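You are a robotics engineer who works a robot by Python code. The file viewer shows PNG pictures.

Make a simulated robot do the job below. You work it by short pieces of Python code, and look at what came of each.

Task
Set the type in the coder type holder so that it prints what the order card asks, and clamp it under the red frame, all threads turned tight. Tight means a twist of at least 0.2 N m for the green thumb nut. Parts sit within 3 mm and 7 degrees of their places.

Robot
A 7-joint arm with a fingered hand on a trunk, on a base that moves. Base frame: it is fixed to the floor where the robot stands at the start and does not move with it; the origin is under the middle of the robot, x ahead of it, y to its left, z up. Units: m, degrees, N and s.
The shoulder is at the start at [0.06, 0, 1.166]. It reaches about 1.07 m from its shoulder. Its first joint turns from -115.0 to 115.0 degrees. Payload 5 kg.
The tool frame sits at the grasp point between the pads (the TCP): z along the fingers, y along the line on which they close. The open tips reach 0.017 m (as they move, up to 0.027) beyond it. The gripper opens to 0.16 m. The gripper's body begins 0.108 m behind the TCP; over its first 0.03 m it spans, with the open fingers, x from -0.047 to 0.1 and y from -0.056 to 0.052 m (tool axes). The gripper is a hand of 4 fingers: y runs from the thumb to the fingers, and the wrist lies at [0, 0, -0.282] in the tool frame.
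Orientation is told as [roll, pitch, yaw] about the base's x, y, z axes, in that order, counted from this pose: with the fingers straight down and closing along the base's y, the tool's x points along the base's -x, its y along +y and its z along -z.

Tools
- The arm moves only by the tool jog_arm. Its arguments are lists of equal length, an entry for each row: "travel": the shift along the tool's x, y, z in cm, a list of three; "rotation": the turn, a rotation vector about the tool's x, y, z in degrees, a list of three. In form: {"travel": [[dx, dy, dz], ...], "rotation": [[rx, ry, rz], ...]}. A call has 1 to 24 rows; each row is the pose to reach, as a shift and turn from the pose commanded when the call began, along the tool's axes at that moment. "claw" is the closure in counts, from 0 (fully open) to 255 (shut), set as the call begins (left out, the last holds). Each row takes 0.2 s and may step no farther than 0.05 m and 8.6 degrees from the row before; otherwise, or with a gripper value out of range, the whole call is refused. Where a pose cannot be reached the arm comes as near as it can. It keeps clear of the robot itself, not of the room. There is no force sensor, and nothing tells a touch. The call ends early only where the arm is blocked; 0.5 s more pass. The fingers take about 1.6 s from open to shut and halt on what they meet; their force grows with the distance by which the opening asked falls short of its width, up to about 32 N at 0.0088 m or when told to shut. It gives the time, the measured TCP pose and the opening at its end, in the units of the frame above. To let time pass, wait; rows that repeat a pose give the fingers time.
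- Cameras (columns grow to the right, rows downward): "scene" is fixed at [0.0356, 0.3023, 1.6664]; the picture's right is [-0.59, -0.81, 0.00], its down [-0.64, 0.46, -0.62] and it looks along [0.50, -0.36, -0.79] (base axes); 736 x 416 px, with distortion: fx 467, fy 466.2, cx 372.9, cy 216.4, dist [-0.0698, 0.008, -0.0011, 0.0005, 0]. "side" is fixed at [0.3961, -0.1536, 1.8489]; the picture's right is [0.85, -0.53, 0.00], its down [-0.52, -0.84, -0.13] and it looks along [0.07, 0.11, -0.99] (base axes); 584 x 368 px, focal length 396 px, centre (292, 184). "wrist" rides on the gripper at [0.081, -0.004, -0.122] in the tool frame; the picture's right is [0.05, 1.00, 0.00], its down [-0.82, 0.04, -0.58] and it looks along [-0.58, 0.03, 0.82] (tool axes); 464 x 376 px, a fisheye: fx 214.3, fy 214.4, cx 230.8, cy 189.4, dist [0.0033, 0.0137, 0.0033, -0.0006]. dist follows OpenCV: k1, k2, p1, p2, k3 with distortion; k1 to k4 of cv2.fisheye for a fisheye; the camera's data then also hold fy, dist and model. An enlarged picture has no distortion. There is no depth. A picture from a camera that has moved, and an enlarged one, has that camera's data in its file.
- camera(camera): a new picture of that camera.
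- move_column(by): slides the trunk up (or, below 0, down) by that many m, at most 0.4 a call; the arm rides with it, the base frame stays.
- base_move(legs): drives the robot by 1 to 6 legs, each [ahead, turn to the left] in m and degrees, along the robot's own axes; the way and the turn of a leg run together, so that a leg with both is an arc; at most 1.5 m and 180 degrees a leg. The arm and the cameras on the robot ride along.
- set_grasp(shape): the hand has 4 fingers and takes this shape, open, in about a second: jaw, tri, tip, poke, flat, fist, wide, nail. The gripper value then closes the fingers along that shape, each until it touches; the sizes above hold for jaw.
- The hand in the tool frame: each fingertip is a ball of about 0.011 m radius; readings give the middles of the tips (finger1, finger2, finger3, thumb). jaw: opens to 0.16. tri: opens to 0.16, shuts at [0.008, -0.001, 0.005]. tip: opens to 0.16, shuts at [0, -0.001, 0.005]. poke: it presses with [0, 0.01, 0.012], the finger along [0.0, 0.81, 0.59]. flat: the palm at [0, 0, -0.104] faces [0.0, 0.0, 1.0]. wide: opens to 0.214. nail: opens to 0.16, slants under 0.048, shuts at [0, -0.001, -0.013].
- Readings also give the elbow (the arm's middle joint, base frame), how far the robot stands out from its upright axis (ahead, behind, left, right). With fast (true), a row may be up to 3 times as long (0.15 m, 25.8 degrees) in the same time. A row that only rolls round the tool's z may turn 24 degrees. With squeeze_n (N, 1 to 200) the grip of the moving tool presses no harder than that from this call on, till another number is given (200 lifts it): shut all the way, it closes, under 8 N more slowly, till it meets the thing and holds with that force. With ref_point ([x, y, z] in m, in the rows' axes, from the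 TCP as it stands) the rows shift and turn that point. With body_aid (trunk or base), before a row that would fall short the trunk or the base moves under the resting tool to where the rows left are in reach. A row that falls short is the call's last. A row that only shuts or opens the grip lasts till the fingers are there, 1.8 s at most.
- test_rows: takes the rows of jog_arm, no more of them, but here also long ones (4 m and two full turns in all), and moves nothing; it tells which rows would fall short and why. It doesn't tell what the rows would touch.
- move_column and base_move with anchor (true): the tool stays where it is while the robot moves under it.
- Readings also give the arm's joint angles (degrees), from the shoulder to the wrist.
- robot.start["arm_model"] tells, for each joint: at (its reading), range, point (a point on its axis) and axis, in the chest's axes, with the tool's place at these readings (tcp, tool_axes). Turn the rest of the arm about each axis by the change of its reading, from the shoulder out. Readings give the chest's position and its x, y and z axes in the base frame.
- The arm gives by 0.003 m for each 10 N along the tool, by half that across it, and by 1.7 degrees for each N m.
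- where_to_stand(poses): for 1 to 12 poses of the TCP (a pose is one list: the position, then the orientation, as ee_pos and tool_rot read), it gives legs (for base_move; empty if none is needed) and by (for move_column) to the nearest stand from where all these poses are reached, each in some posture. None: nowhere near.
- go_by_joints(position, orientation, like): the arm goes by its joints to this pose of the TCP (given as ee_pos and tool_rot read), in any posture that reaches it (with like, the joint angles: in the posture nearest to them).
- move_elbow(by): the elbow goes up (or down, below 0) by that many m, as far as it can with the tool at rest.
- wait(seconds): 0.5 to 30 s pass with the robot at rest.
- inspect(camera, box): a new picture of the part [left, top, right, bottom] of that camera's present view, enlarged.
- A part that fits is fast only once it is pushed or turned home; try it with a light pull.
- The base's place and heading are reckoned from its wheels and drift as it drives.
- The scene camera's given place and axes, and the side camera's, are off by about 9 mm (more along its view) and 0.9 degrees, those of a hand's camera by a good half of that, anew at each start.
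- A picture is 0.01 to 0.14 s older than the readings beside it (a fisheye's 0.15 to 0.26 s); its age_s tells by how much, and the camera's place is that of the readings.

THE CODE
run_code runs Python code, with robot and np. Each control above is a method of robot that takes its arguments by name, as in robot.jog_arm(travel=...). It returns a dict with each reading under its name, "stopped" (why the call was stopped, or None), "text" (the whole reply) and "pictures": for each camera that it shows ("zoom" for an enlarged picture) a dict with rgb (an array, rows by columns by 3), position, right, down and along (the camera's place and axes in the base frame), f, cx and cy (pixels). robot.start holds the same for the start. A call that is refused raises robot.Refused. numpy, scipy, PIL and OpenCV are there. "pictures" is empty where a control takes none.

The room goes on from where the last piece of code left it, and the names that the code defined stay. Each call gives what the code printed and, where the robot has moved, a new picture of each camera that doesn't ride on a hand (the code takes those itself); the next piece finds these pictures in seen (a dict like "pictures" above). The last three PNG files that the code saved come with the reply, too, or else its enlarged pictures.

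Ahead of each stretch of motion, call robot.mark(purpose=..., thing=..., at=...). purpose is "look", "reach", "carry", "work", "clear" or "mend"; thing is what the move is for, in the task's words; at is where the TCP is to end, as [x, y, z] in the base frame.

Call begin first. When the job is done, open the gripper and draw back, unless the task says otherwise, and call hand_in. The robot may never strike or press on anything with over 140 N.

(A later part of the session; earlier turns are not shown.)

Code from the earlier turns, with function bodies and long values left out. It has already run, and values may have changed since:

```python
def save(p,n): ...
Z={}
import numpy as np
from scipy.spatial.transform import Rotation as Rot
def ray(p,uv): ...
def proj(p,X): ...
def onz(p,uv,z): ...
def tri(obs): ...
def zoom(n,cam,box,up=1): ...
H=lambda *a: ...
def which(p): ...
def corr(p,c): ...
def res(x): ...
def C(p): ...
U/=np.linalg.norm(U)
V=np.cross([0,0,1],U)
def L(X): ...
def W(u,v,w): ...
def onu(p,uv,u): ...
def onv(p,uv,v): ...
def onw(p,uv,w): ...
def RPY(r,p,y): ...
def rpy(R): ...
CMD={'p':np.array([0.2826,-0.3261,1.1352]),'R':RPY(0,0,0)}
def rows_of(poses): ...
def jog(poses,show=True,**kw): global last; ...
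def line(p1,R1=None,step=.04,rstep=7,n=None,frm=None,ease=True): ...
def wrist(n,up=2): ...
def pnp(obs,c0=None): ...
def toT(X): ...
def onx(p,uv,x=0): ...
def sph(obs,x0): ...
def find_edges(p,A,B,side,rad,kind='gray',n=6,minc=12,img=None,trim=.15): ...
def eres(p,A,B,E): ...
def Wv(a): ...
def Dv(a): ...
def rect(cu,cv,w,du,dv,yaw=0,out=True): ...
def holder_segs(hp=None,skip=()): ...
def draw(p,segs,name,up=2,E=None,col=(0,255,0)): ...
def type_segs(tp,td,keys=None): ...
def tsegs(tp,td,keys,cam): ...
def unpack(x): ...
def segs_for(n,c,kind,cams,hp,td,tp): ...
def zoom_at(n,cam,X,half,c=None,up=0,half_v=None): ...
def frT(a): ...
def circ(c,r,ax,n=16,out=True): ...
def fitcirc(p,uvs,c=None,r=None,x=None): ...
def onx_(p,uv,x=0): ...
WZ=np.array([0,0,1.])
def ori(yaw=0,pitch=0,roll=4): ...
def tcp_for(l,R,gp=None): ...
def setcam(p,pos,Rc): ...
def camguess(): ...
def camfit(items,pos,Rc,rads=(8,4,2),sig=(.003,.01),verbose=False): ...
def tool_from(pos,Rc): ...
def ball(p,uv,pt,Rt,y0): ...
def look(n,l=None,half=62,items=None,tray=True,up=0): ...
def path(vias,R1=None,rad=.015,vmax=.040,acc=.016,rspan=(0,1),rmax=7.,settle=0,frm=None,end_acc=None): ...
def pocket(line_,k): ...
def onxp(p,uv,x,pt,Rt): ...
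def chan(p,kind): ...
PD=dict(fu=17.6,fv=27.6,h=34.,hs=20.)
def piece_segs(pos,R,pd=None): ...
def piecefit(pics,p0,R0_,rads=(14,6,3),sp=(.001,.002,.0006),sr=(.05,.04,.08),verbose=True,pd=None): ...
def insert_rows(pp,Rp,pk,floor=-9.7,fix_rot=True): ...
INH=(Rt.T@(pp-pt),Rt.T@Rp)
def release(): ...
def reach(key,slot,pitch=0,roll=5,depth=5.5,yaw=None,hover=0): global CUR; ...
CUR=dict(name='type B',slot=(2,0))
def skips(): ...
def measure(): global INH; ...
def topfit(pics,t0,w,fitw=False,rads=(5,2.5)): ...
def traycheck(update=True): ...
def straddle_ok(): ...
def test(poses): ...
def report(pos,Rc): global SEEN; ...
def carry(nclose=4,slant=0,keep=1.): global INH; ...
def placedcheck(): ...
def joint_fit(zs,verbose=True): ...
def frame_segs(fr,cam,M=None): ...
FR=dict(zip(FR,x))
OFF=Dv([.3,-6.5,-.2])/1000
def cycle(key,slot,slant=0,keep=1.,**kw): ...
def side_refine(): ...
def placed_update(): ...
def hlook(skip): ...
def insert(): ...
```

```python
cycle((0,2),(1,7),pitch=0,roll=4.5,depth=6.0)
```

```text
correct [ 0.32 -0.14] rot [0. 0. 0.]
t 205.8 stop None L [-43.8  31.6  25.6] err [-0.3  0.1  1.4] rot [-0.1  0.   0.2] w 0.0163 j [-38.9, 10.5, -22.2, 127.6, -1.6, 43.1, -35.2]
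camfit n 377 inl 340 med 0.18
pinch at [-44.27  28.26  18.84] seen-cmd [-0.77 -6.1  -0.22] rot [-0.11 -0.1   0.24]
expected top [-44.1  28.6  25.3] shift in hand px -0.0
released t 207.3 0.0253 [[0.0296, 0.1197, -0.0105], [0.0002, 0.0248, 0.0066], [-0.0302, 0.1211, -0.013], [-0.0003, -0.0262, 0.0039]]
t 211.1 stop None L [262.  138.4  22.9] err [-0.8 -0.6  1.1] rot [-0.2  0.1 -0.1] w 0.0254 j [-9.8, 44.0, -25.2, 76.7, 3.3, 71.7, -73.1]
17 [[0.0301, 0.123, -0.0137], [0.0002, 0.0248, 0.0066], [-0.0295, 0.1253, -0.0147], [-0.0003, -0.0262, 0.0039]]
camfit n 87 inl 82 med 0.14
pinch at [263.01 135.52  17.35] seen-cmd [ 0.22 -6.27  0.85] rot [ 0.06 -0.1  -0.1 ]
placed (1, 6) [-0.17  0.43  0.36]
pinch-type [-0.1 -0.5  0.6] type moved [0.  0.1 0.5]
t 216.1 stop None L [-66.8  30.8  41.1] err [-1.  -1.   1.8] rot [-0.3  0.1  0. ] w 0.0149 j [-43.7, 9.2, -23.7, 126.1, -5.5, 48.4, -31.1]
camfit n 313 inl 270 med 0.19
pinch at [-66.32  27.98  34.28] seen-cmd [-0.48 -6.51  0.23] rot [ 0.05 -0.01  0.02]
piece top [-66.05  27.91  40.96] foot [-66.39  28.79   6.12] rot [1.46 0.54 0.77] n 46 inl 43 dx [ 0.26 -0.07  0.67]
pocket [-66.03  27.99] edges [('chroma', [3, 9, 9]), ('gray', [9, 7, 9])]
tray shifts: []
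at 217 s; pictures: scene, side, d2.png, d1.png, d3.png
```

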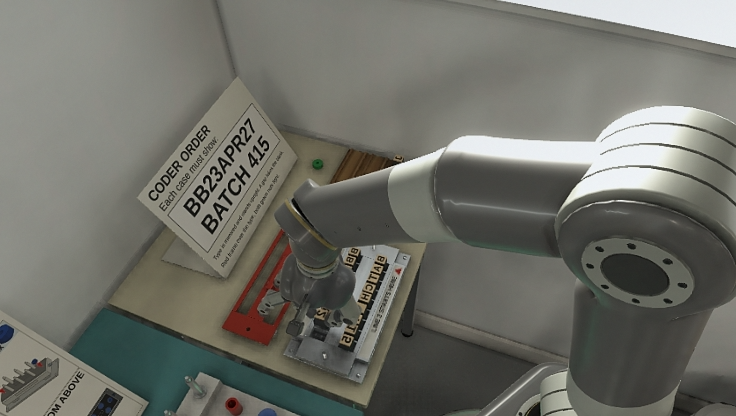

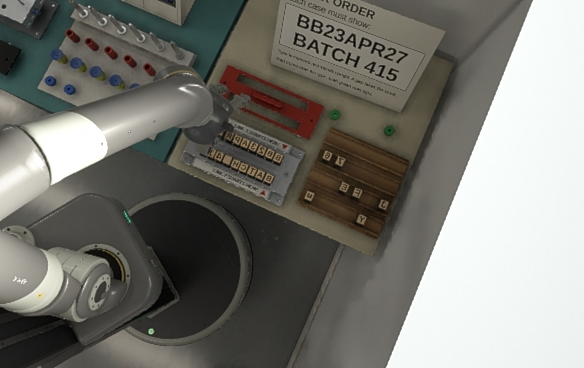

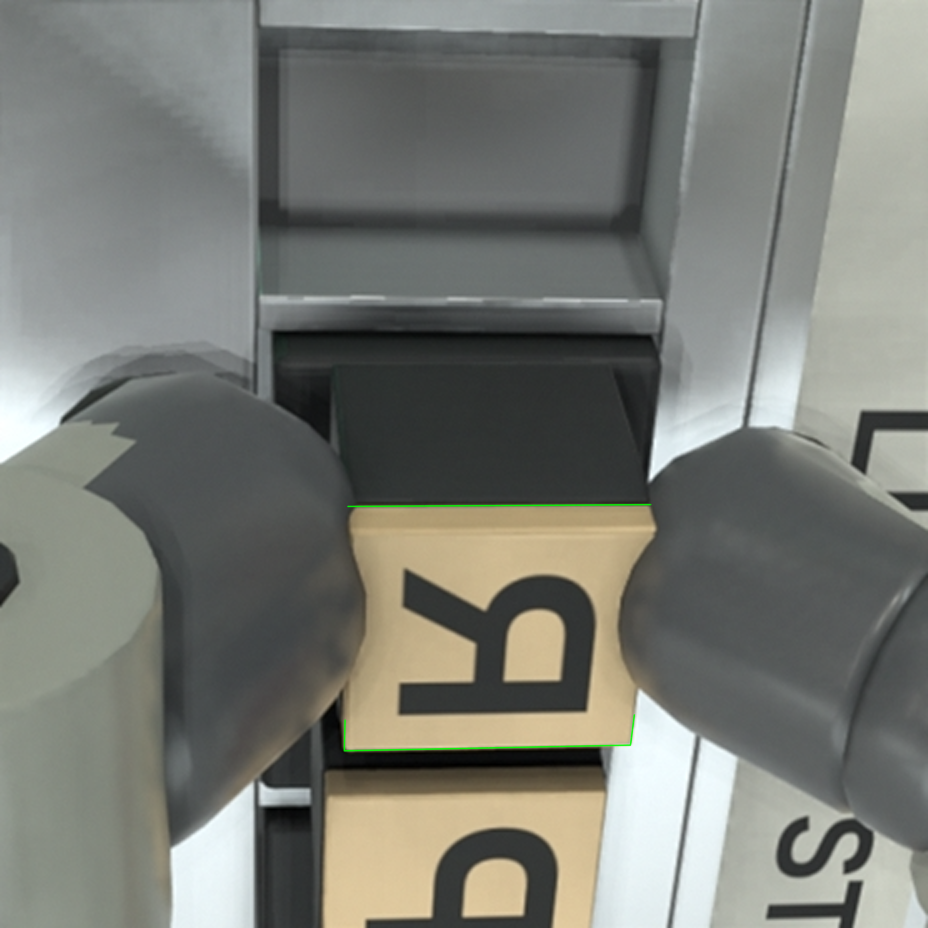

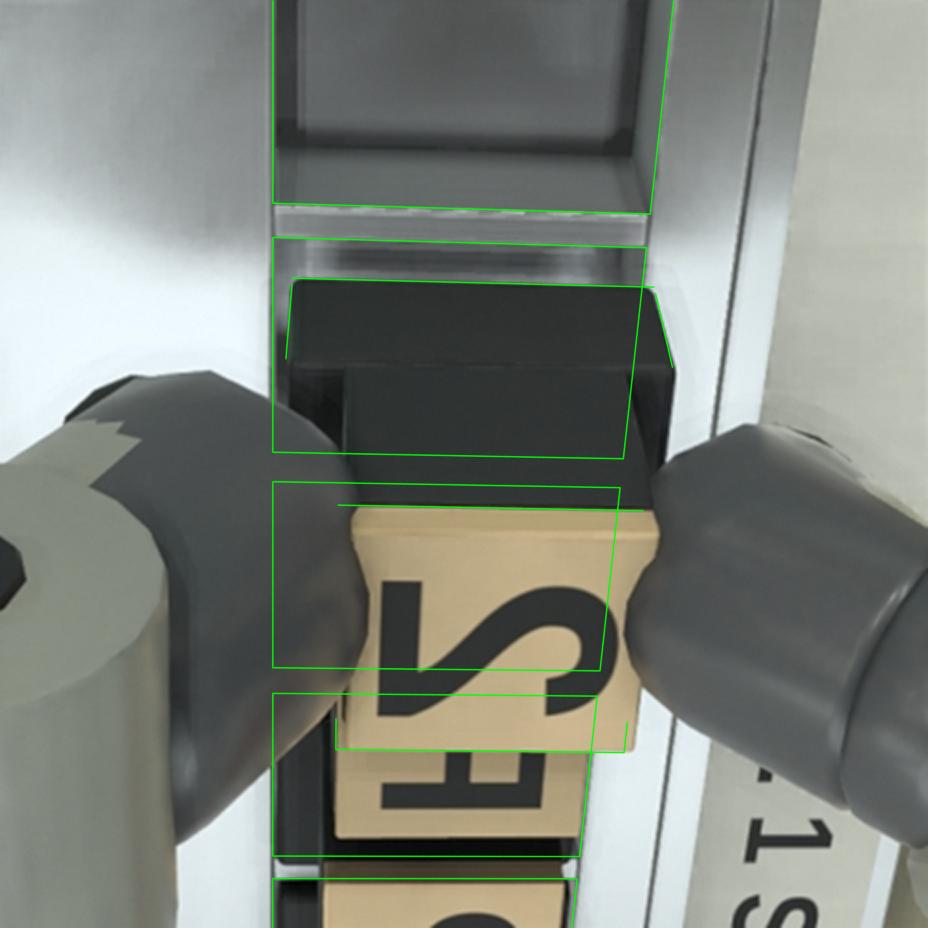

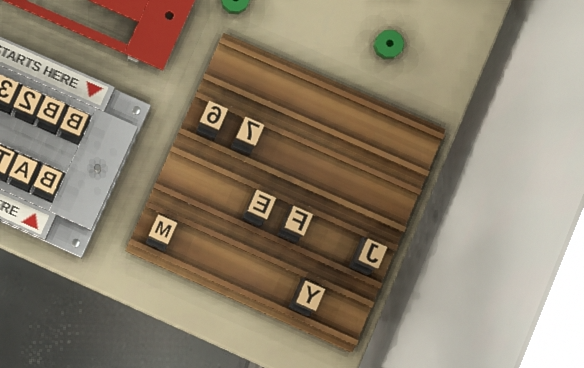

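```python
def measure():
    z,pos,Rc=hlook(skips());pt,Rt=tool_from(pos,Rc);c1=setcam(z,pos,Rc)
    pp,Rp,D=piecefit([(c1,z,{'chroma':[0,1,3],'gray':[0,1,2]})],pt+Rt@INH[0],Rt@INH[1],rads=(20,8,3))
    CUR['pose']=(pp,Rp);CUR['inh']=(Rt.T@(pp-pt),Rt.T@Rp);print('pocket',pocket(*CUR['slot']).round(2),'edges',[(k,np.bincount(E[:,0].astype(int)).tolist()) for p,k,E in D])
    draw(c1,[v[:2] for v in piece_segs(pp,Rp).values()]+[holder_segs()[:2]],'d1');return pp,Rp
measure();
```

```text
camfit n 312 inl 273 med 0.19
pinch at [-66.29  28.02  34.2 ] seen-cmd [-0.46 -6.47  0.15] rot [-0.   -0.03 -0.  ]
piece top [-66.09  28.74  40.98] foot [-66.39  28.57   6.13] rot [-0.28  0.5  -0.05] n 48 inl 46 dx [0.2  0.71 0.77]
pocket [-66.03  27.99] edges [('chroma', [4, 9, 0, 9]), ('gray', [9, 8, 9])]
at 217 s; pictures: d1.png
```

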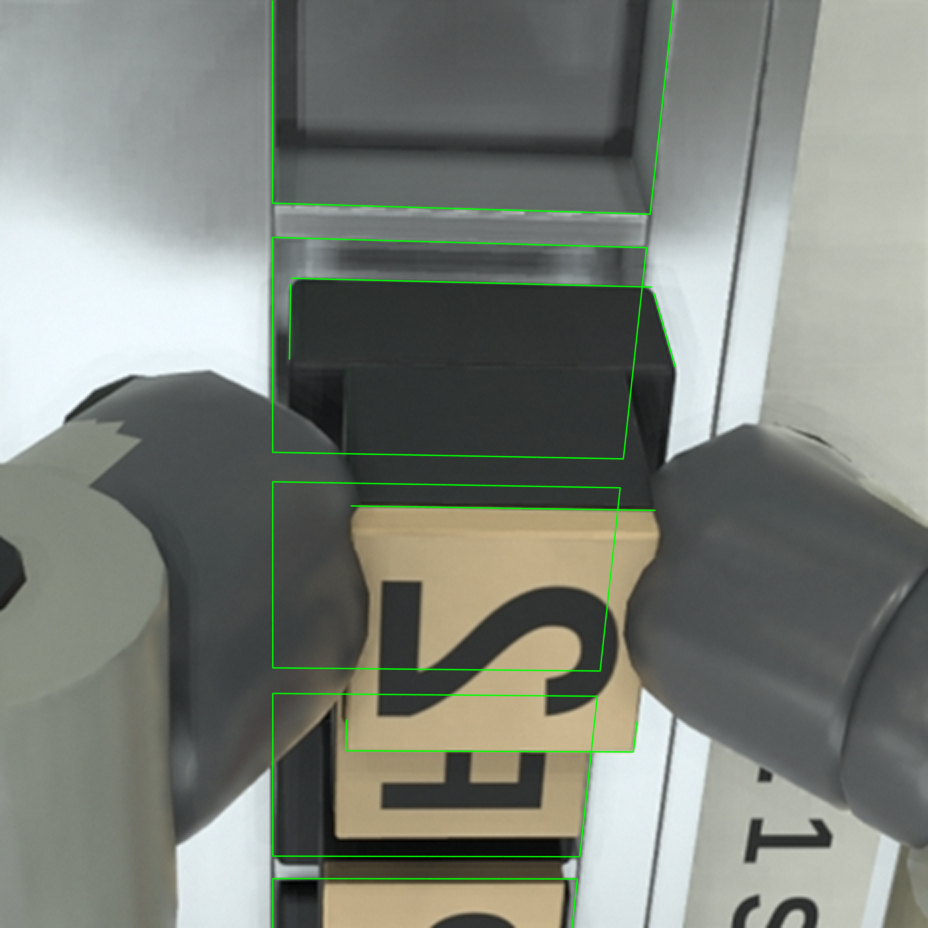

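```python
cycle((1,1),(1,8),pitch=0,roll=4.5,depth=6.0)
```

```text
correct [ 0.21 -0.56] rot [0. 0. 0.]
t 218.2 stop None L [-65.3  30.7  25.2] err [ 0.4 -0.5  1.7] rot [-0.2  0.2  0. ] w 0.0149 j [-43.0, 11.0, -23.2, 126.9, -3.3, 45.6, -31.7]
camfit n 319 inl 270 med 0.2
pinch at [-65.34  27.68  18.66] seen-cmd [ 0.29 -6.26  0.43] rot [-0.15 -0.03 -0.09]
expected top [-65.1  28.4  25.4] shift in hand px -0.2
released t 219.7 0.025 [[0.0298, 0.123, -0.0133], [0.0002, 0.024, 0.0069], [-0.0304, 0.1223, -0.0132], [-0.0003, -0.0257, 0.0039]]
t 223.4 stop None L [228.5  85.6  21.8] err [-0.3  0.5  0. ] rot [-0.2  0.2  0.1] w 0.0248 j [-13.1, 35.6, -27.3, 92.0, 5.5, 63.9, -73.4]
17 [[0.0305, 0.1234, -0.014], [0.0002, 0.024, 0.0069], [-0.0291, 0.1254, -0.0152], [-0.0003, -0.0257, 0.0039]]
camfit n 119 inl 117 med 0.16
pinch at [229.19  80.77  18.48] seen-cmd [ 0.39 -7.1   1.98] rot [0.33 0.05 0.01]
placed (1, 7) [ 0.5   0.49 -0.04]
pinch-type [ 0.1 -1.3  1.8] type moved [-0.   0.1  0.3]
t 228.4 stop None L [-87.2  31.2  40.6] err [ 0.7 -0.5  1.3] rot [-0.2  0.2  0. ] w 0.0158 j [-44.5, 8.6, -21.3, 126.8, -6.5, 47.9, -27.0]
camfit n 230 inl 216 med 0.13
pinch at [-87.39  28.41  34.45] seen-cmd [ 0.45 -6.08  0.4 ] rot [ 0.    0.21 -0.23]
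piece top [-87.47  28.3   41.45] foot [-87.97  28.5    6.6 ] rot [ 0.33  0.82 -0.07] n 50 inl 45 dx [-0.1  -0.11  1.  ]
pocket [-88.04  27.99] edges [('chroma', [5, 9, 0, 9]), ('gray', [9, 9, 9])]
tray shifts: []
at 229 s; pictures: scene, side, d2.png, d1.png, d3.png
```

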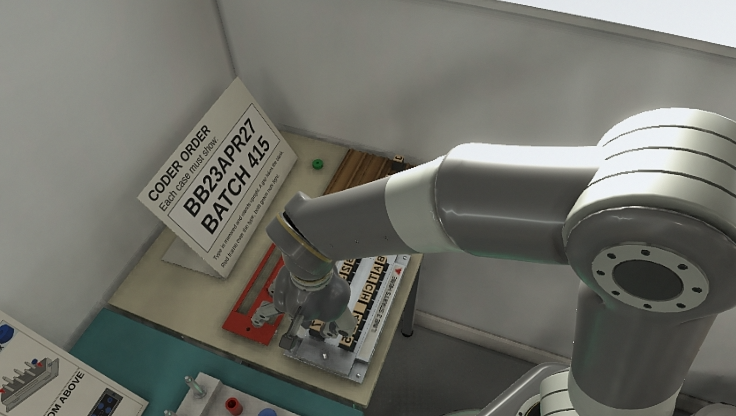

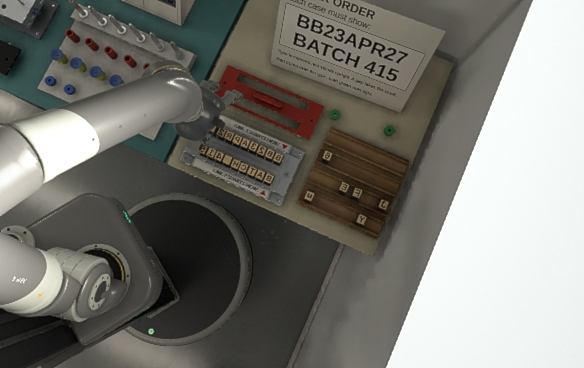

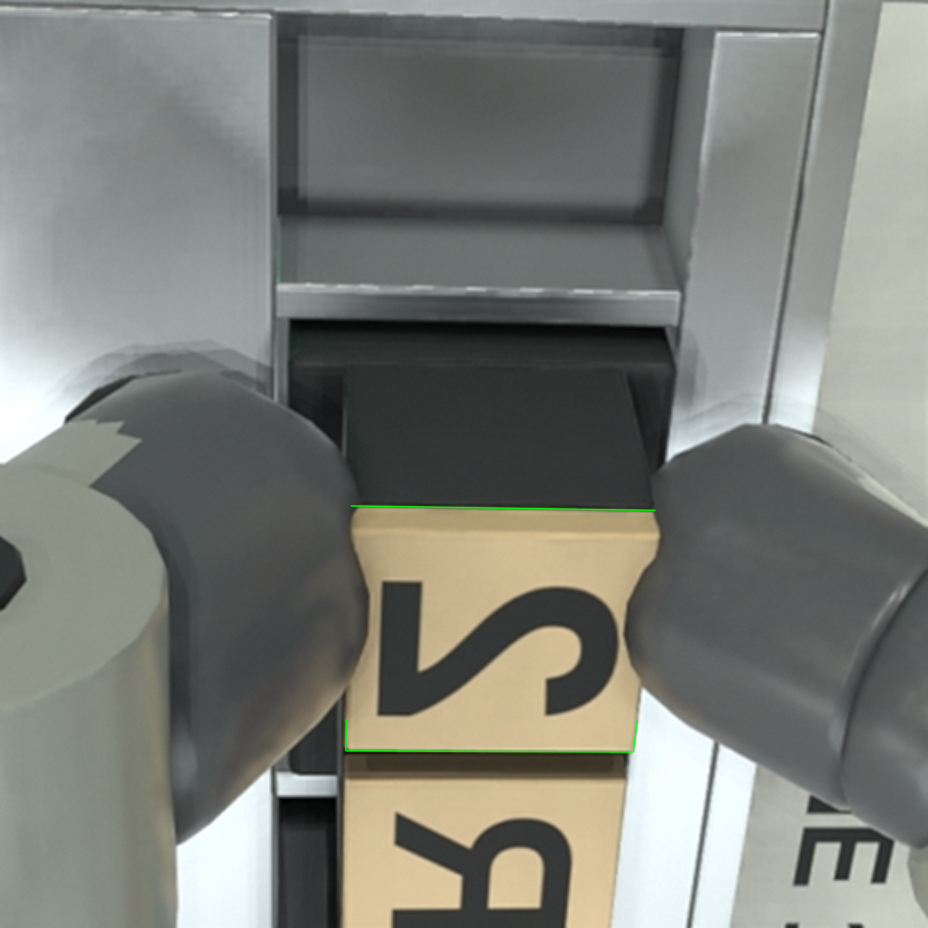

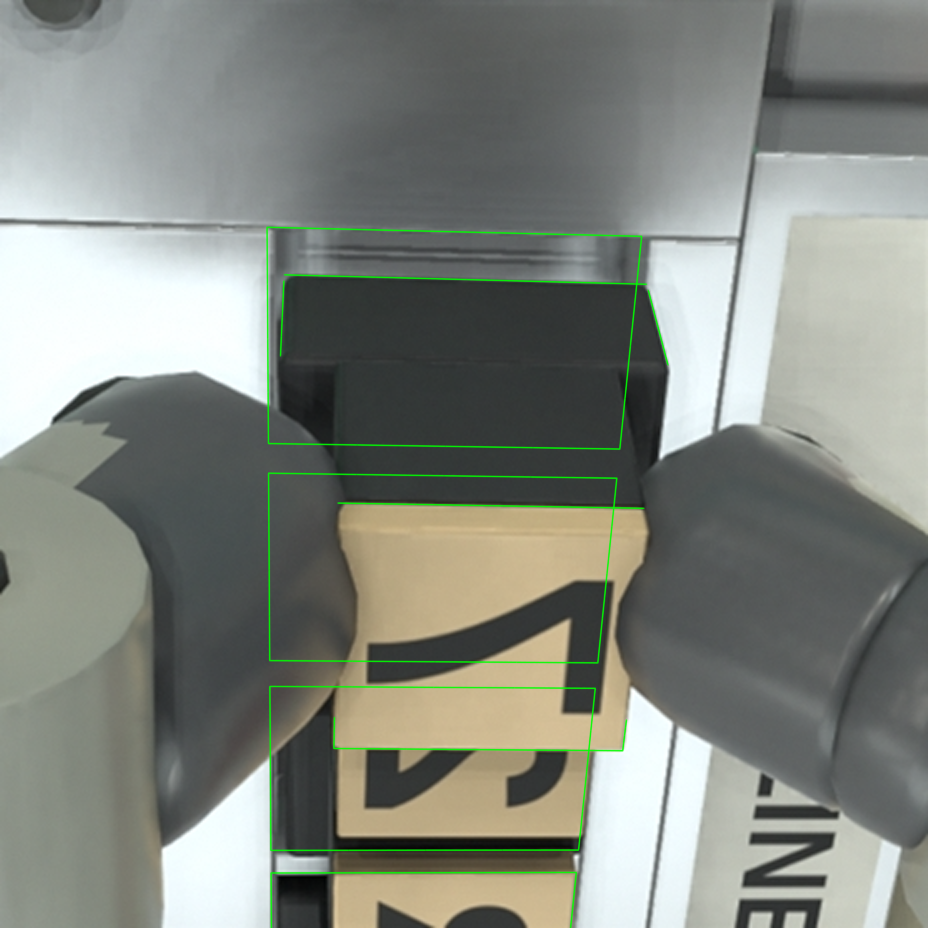

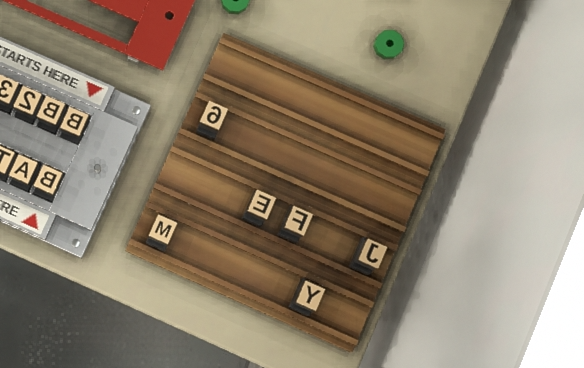

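```python
pp,Rp=CUR['pose'];CUR['pose']=(pp-V*.00047+U*.0001,Rp);SEEN=SEEN-V*.00047
ok=insert();print(ok)
zoom_at('d1','scene',Wv([0,155,0]),52,half_v=30,up=2);zoom_at('d3','side',Wv([0,155,0]),48,half_v=30,up=2);
```

```text
correct [ 0.12 -0.07] rot [0. 0. 0.]
t 230.5 stop None L [-87.9  32.1  25.3] err [-0.2  0.4  2.3] rot [-0.1  0.2  0. ] w 0.0159 j [-47.1, 10.6, -24.1, 127.6, -3.5, 45.1, -28.2]
camfit n 205 inl 185 med 0.15
pinch at [-88.23  28.76  17.73] seen-cmd [-0.51 -5.67 -0.01] rot [-0.03  0.16 -0.11]
expected top [-88.3  28.6  24.7] shift in hand px -0.1
True
at 231 s; pictures: scene, side, d2.png, d1.png, d3.png
```

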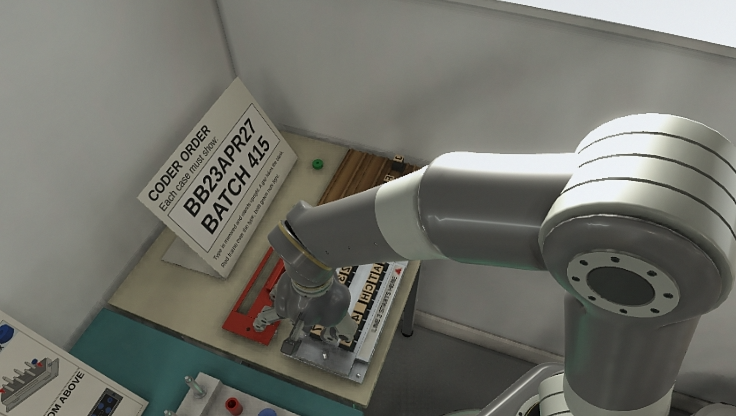

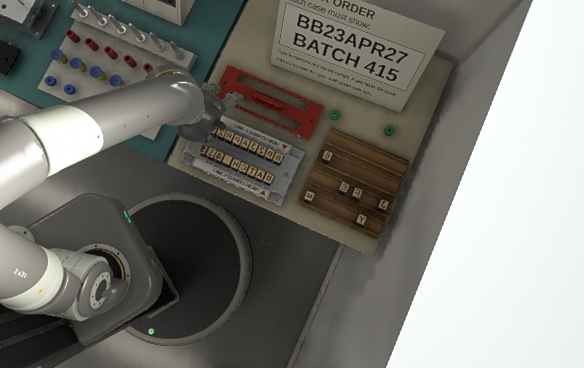

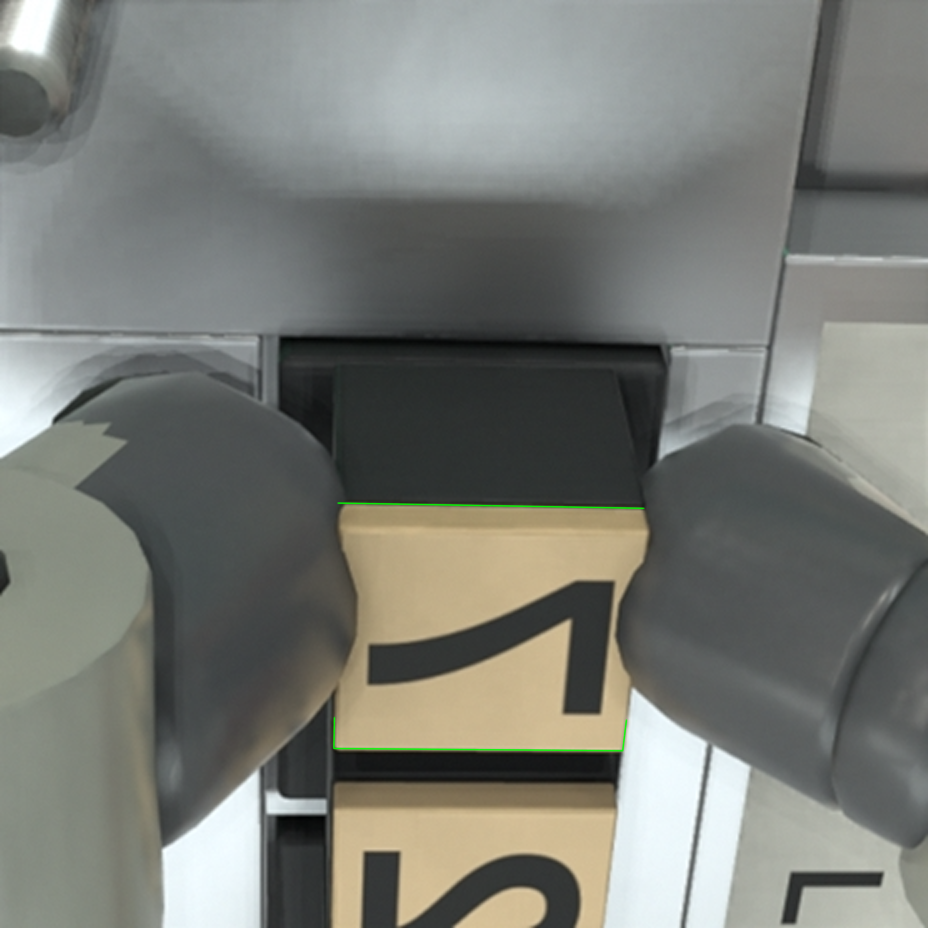

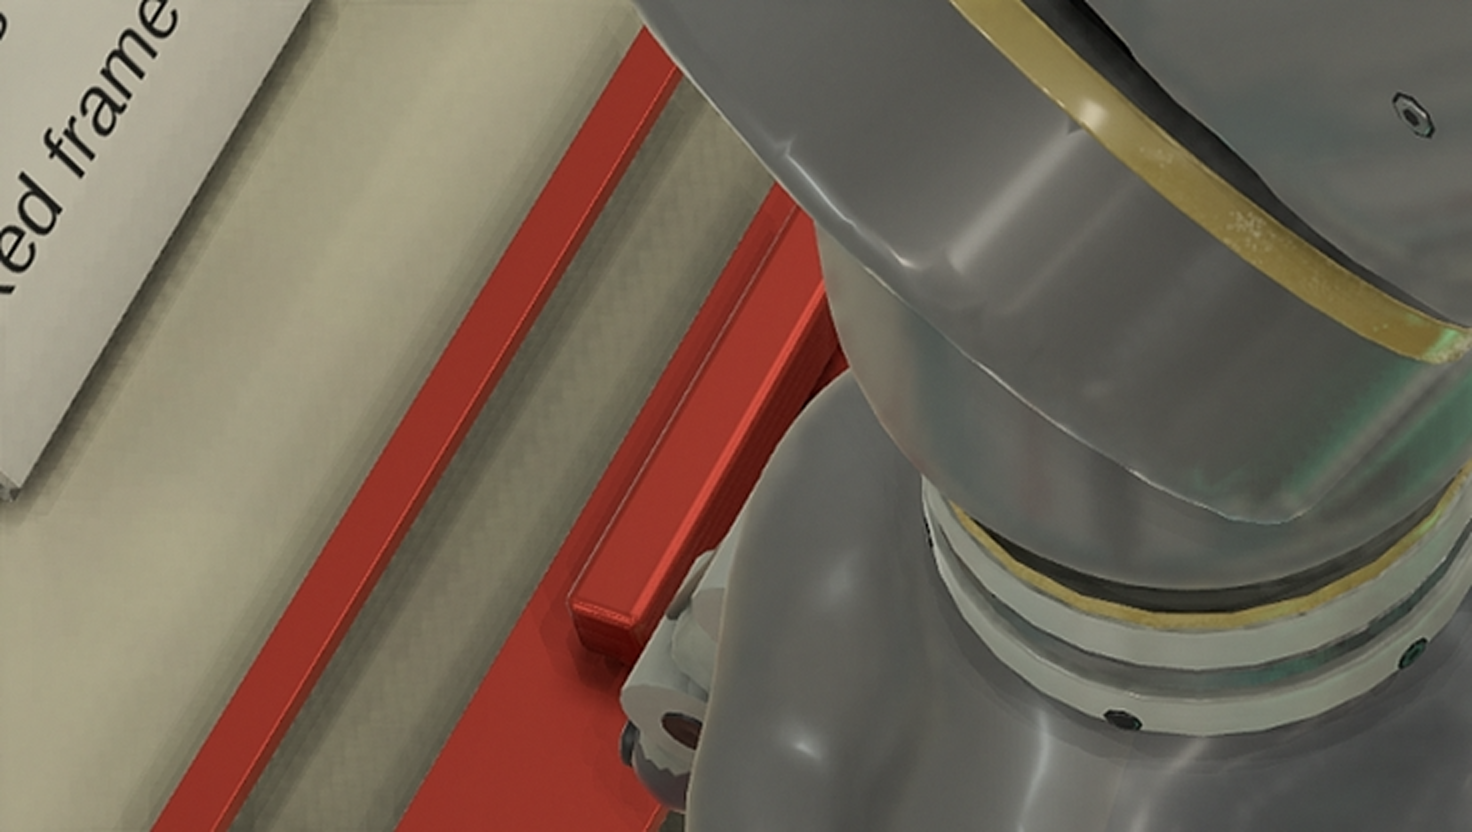

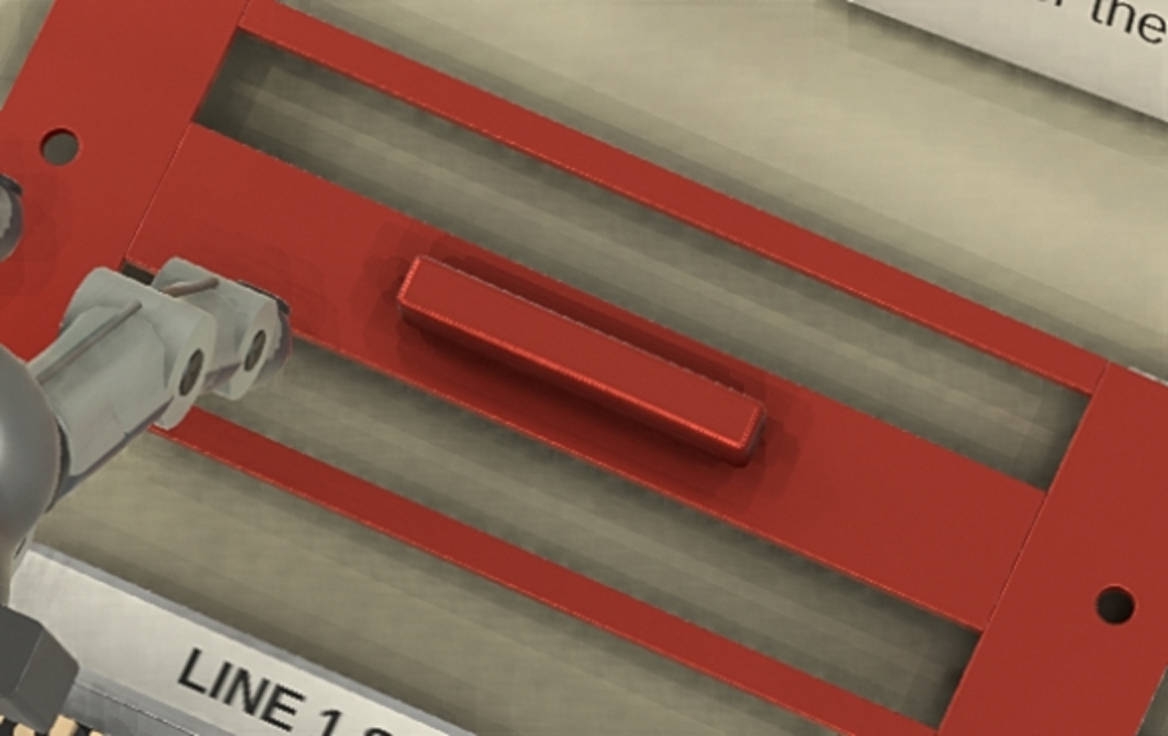

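```python
a,b=C(Z['d3']),C(Z['d1'])
for s_,c_ in[((424,259),(577,599)),((403,297),(632,614))]:
    X,e=tri([(a,H(*s_)),(b,H(*c_))]);print(L(X).round(1),e)
print('near face bottom',onw(b,H(580,647),FR['w']),onw(b,H(634,664),FR['w']))
for w in(8,10): print(w,[onw(a,H(*uv),w) for uv in[(424,259),(403,297),(760,406),(740,445),(421,254),(397,298),(767,408),(743,451)]])
print('holes',[onw(a,H(*uv),FR['w']) for uv in[(41,146),(79,146),(60,146),(1096,605),(1135,605),(1115,605)]])
n1=C(Z['n1']);
for c,sd,uv in[((523,664),'f_sd',(1154,492)),((758,120),'s3',(870,99))]:
    X,e=tri([(n1,H(*c)),(C(Z[sd]),H(*uv))]);print('nut',L(X).round(2),e)
zoom_at('n2','side',Wv([170,195,-8]),16,half_v=10,up=2);zoom_at('n3','side',Wv([312,213,-8]),16,half_v=10,up=2);zoom_at('n4','scene',Wv([312,213,-12]),18,half_v=10,up=2);
```

```text
[-38.  159.8   6.9] [0.4, 0.4]
[-38.2 150.4   8.5] [0.1, 0.1]
near face bottom [-39.  161.   -6.1] [-38.8 152.6  -6.1]
8 [array([-37.9, 159.9,   8. ]), array([-38.4, 150.7,   8. ]), array([ 38.9, 159.6,   8. ]), array([ 38.6, 150.3,   8. ]), array([-38.9, 160.6,   8. ]), array([-39.4, 150. ,   8. ]), array([ 40.4, 159.8,   8. ]), array([ 39.7, 149.4,   8. ])]
10 [array([-37.4, 159.3,  10. ]), array([-37.9, 150.1,  10. ]), array([ 39.3, 159. ,  10. ]), array([ 39. , 149.7,  10. ]), array([-38.4, 160. ,  10. ]), array([-38.9, 149.4,  10. ]), array([ 40.8, 159.2,  10. ]), array([ 40.1, 148.8,  10. ])]
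holes [array([-126. ,  153.7,   -6.1]), array([-118.7,  156.9,   -6.1]), array([-122.4,  155.3,   -6.1]), array([118.2, 153.4,  -6.1]), array([125.6, 156.7,  -6.1]), array([121.8, 155. ,  -6.1])]
nut [169.24 194.71  -6.95] [0.0, 0.0]
nut [311.29 212.49  -7.31] [0.0, 0.0]
at 231 s; pictures: n2.png, n3.png, n4.png
```

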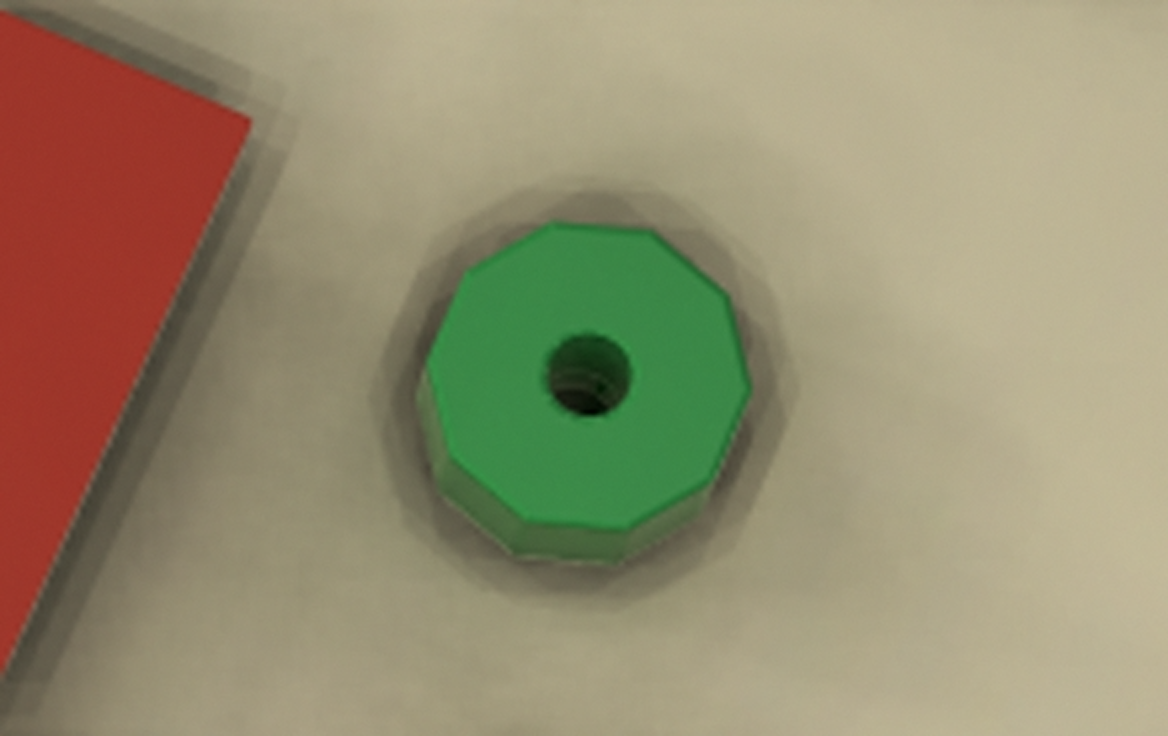

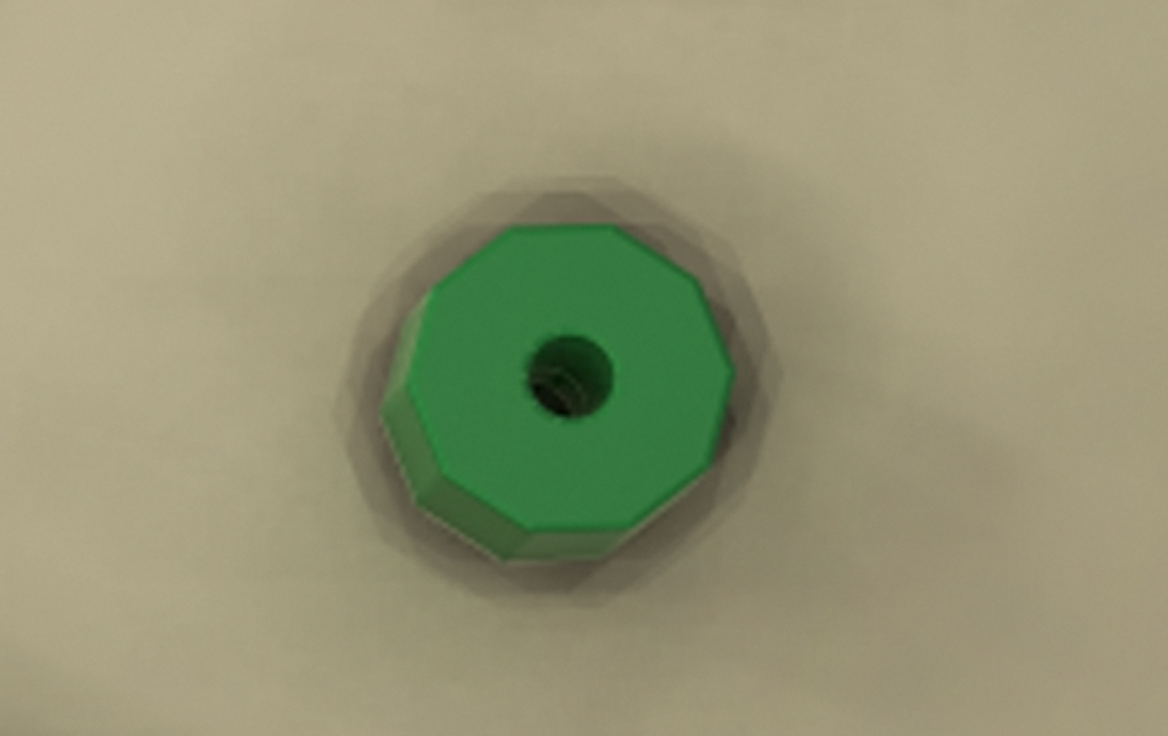

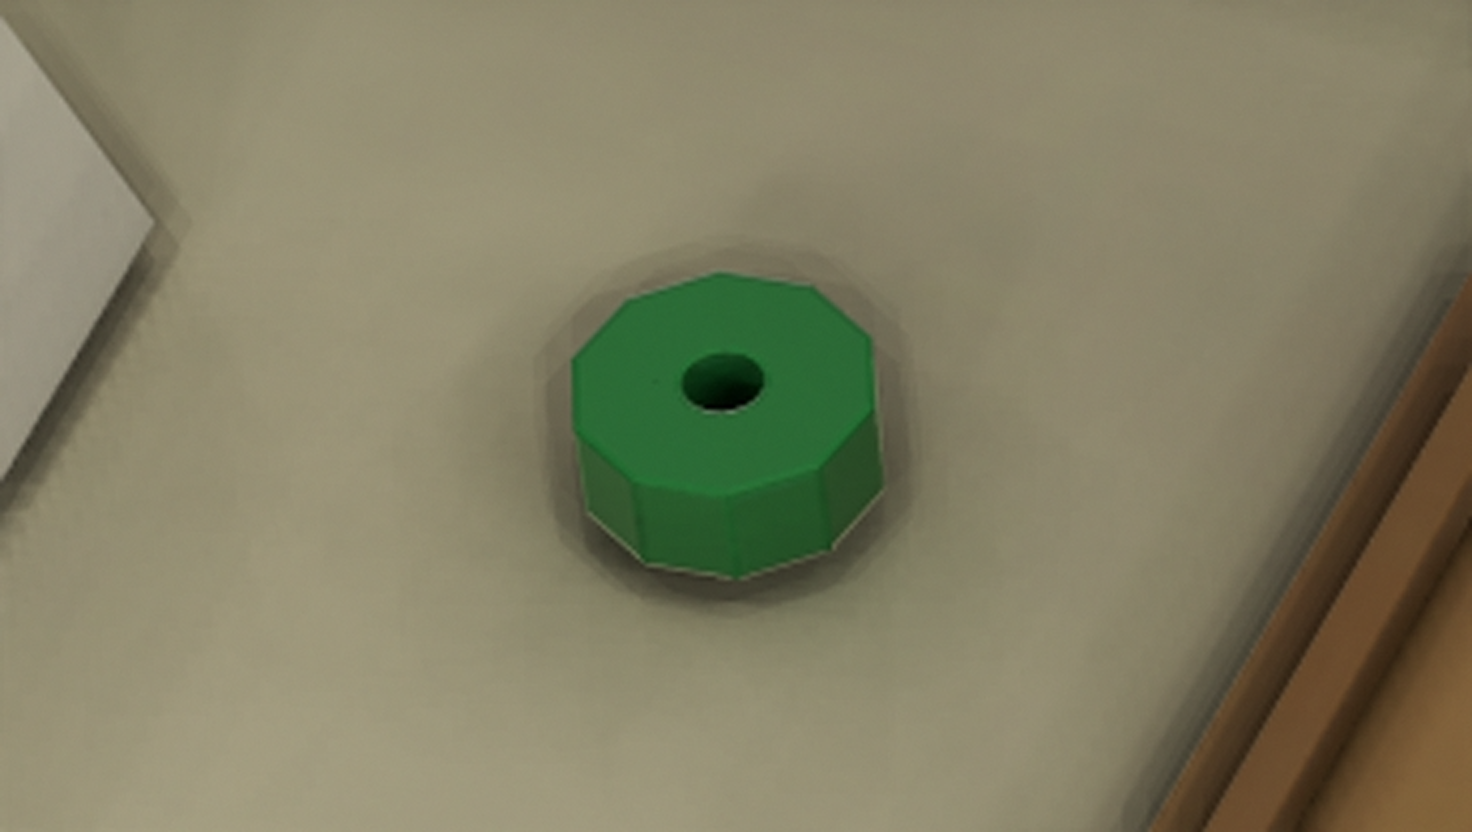

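```python
robot.mark(purpose='clear',thing='type 7',at=CMD['p'].tolist())
r=jog([(CMD['p'],CMD['R'])]*8,claw=237);print(r['gripper_width'],r['fingertips'])
```

```text
t 232.3 stop None L [-88.1  32.1  25.3] err [-0.4  0.4  2.3] rot [-0.1  0.2  0. ] w 0.0159 j [-47.1, 10.6, -24.1, 127.6, -3.5, 45.1, -28.1]
0.0159 [[0.0298, 0.0957, 0.0048], [0.0005, 0.0176, 0.0056], [-0.03, 0.0951, 0.0043], [-0.0002, -0.0199, 0.0039]]
at 232 s; pictures: scene, side
```

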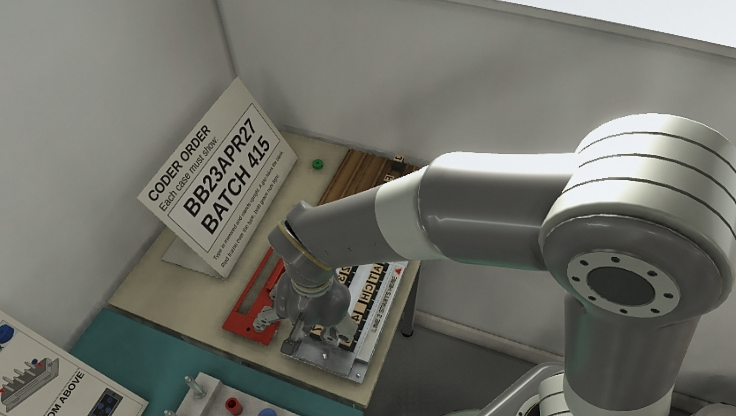

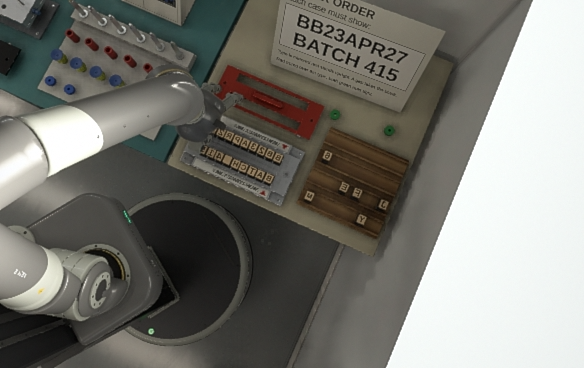

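```python
n4=C(Z['n4']);a=onw(n4,H(727,497),-7.2);print('nut corner',a,'bottom',onu(n4,H(735,577),a[0]))
release()
robot.mark(purpose='clear',thing='type 7',at=(CMD['p']+WZ*.05).tolist())
RF=ori(0,0,0);up=CMD['p']+WZ*.036
jog(path([up,up+WZ*.016+V*.02+U*.012],RF,rspan=(.5,1)))
hov=tcp_for([0,155,22],RF);robot.mark(purpose='reach',thing='red frame',at=tcp_for([0,155,-5],RF).tolist())
r=robot.set_grasp(shape='jaw');print(r['fingertips'])
a=hov.copy();a[2]=CMD['p'][2]
r=jog(path([a-V*.004,hov],rad=.03,vmax=.03),claw=90);print(r['fingertips'])
r=robot.wait(seconds=.5);print(r['fingertips'],r['gripper_width'])
wrist('w2');placed_update();zoom('d1','side',[172,100,312,215],2);zoom('d2','scene',[290,230,420,375],2);
```

```text
nut corner [299.2 206.7  -7.2] bottom [299.2 206.9 -16.7]
released t 233.8 0.0242 [[0.03, 0.1218, -0.0135], [0.0005, 0.023, 0.0061], [-0.0294, 0.1241, -0.0135], [0.0001, -0.0249, 0.0039]]
t 235.9 stop None L [-75.6  50.9  76.2] err [ 0.1 -0.8  1.2] rot [ 0.1 -0.2  0. ] w 0.0259 j [-46.4, 10.8, -24.5, 117.7, -11.1, 61.4, -31.2]
[[0.0304, 0.0908, 0.0057], [0.0, 0.0866, 0.0073], [-0.0304, 0.0918, 0.0059], [-0.0001, -0.0893, 0.0063]]
t 239.5 stop None L [ -1.3 158.9  28.7] err [-1.  -0.3  1. ] rot [-0.1 -0.2 -0.1] w 0.1039 j [-35.9, 31.1, -23.2, 97.0, -3.2, 64.3, -43.6]
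[[0.0305, 0.0624, 0.0053], [-0.0001, 0.0622, 0.0076], [-0.0296, 0.0617, 0.006], [0.0, -0.0655, 0.0043]]
[[0.0305, 0.0624, 0.0053], [-0.0001, 0.0622, 0.0076], [-0.0296, 0.0617, 0.006], [0.0, -0.0655, 0.0043]] 0.1039
placed (1, 8) [-0.23  0.07  0.22]
at 240 s; pictures: scene, side, w2.png, d1.png, d2.png
```

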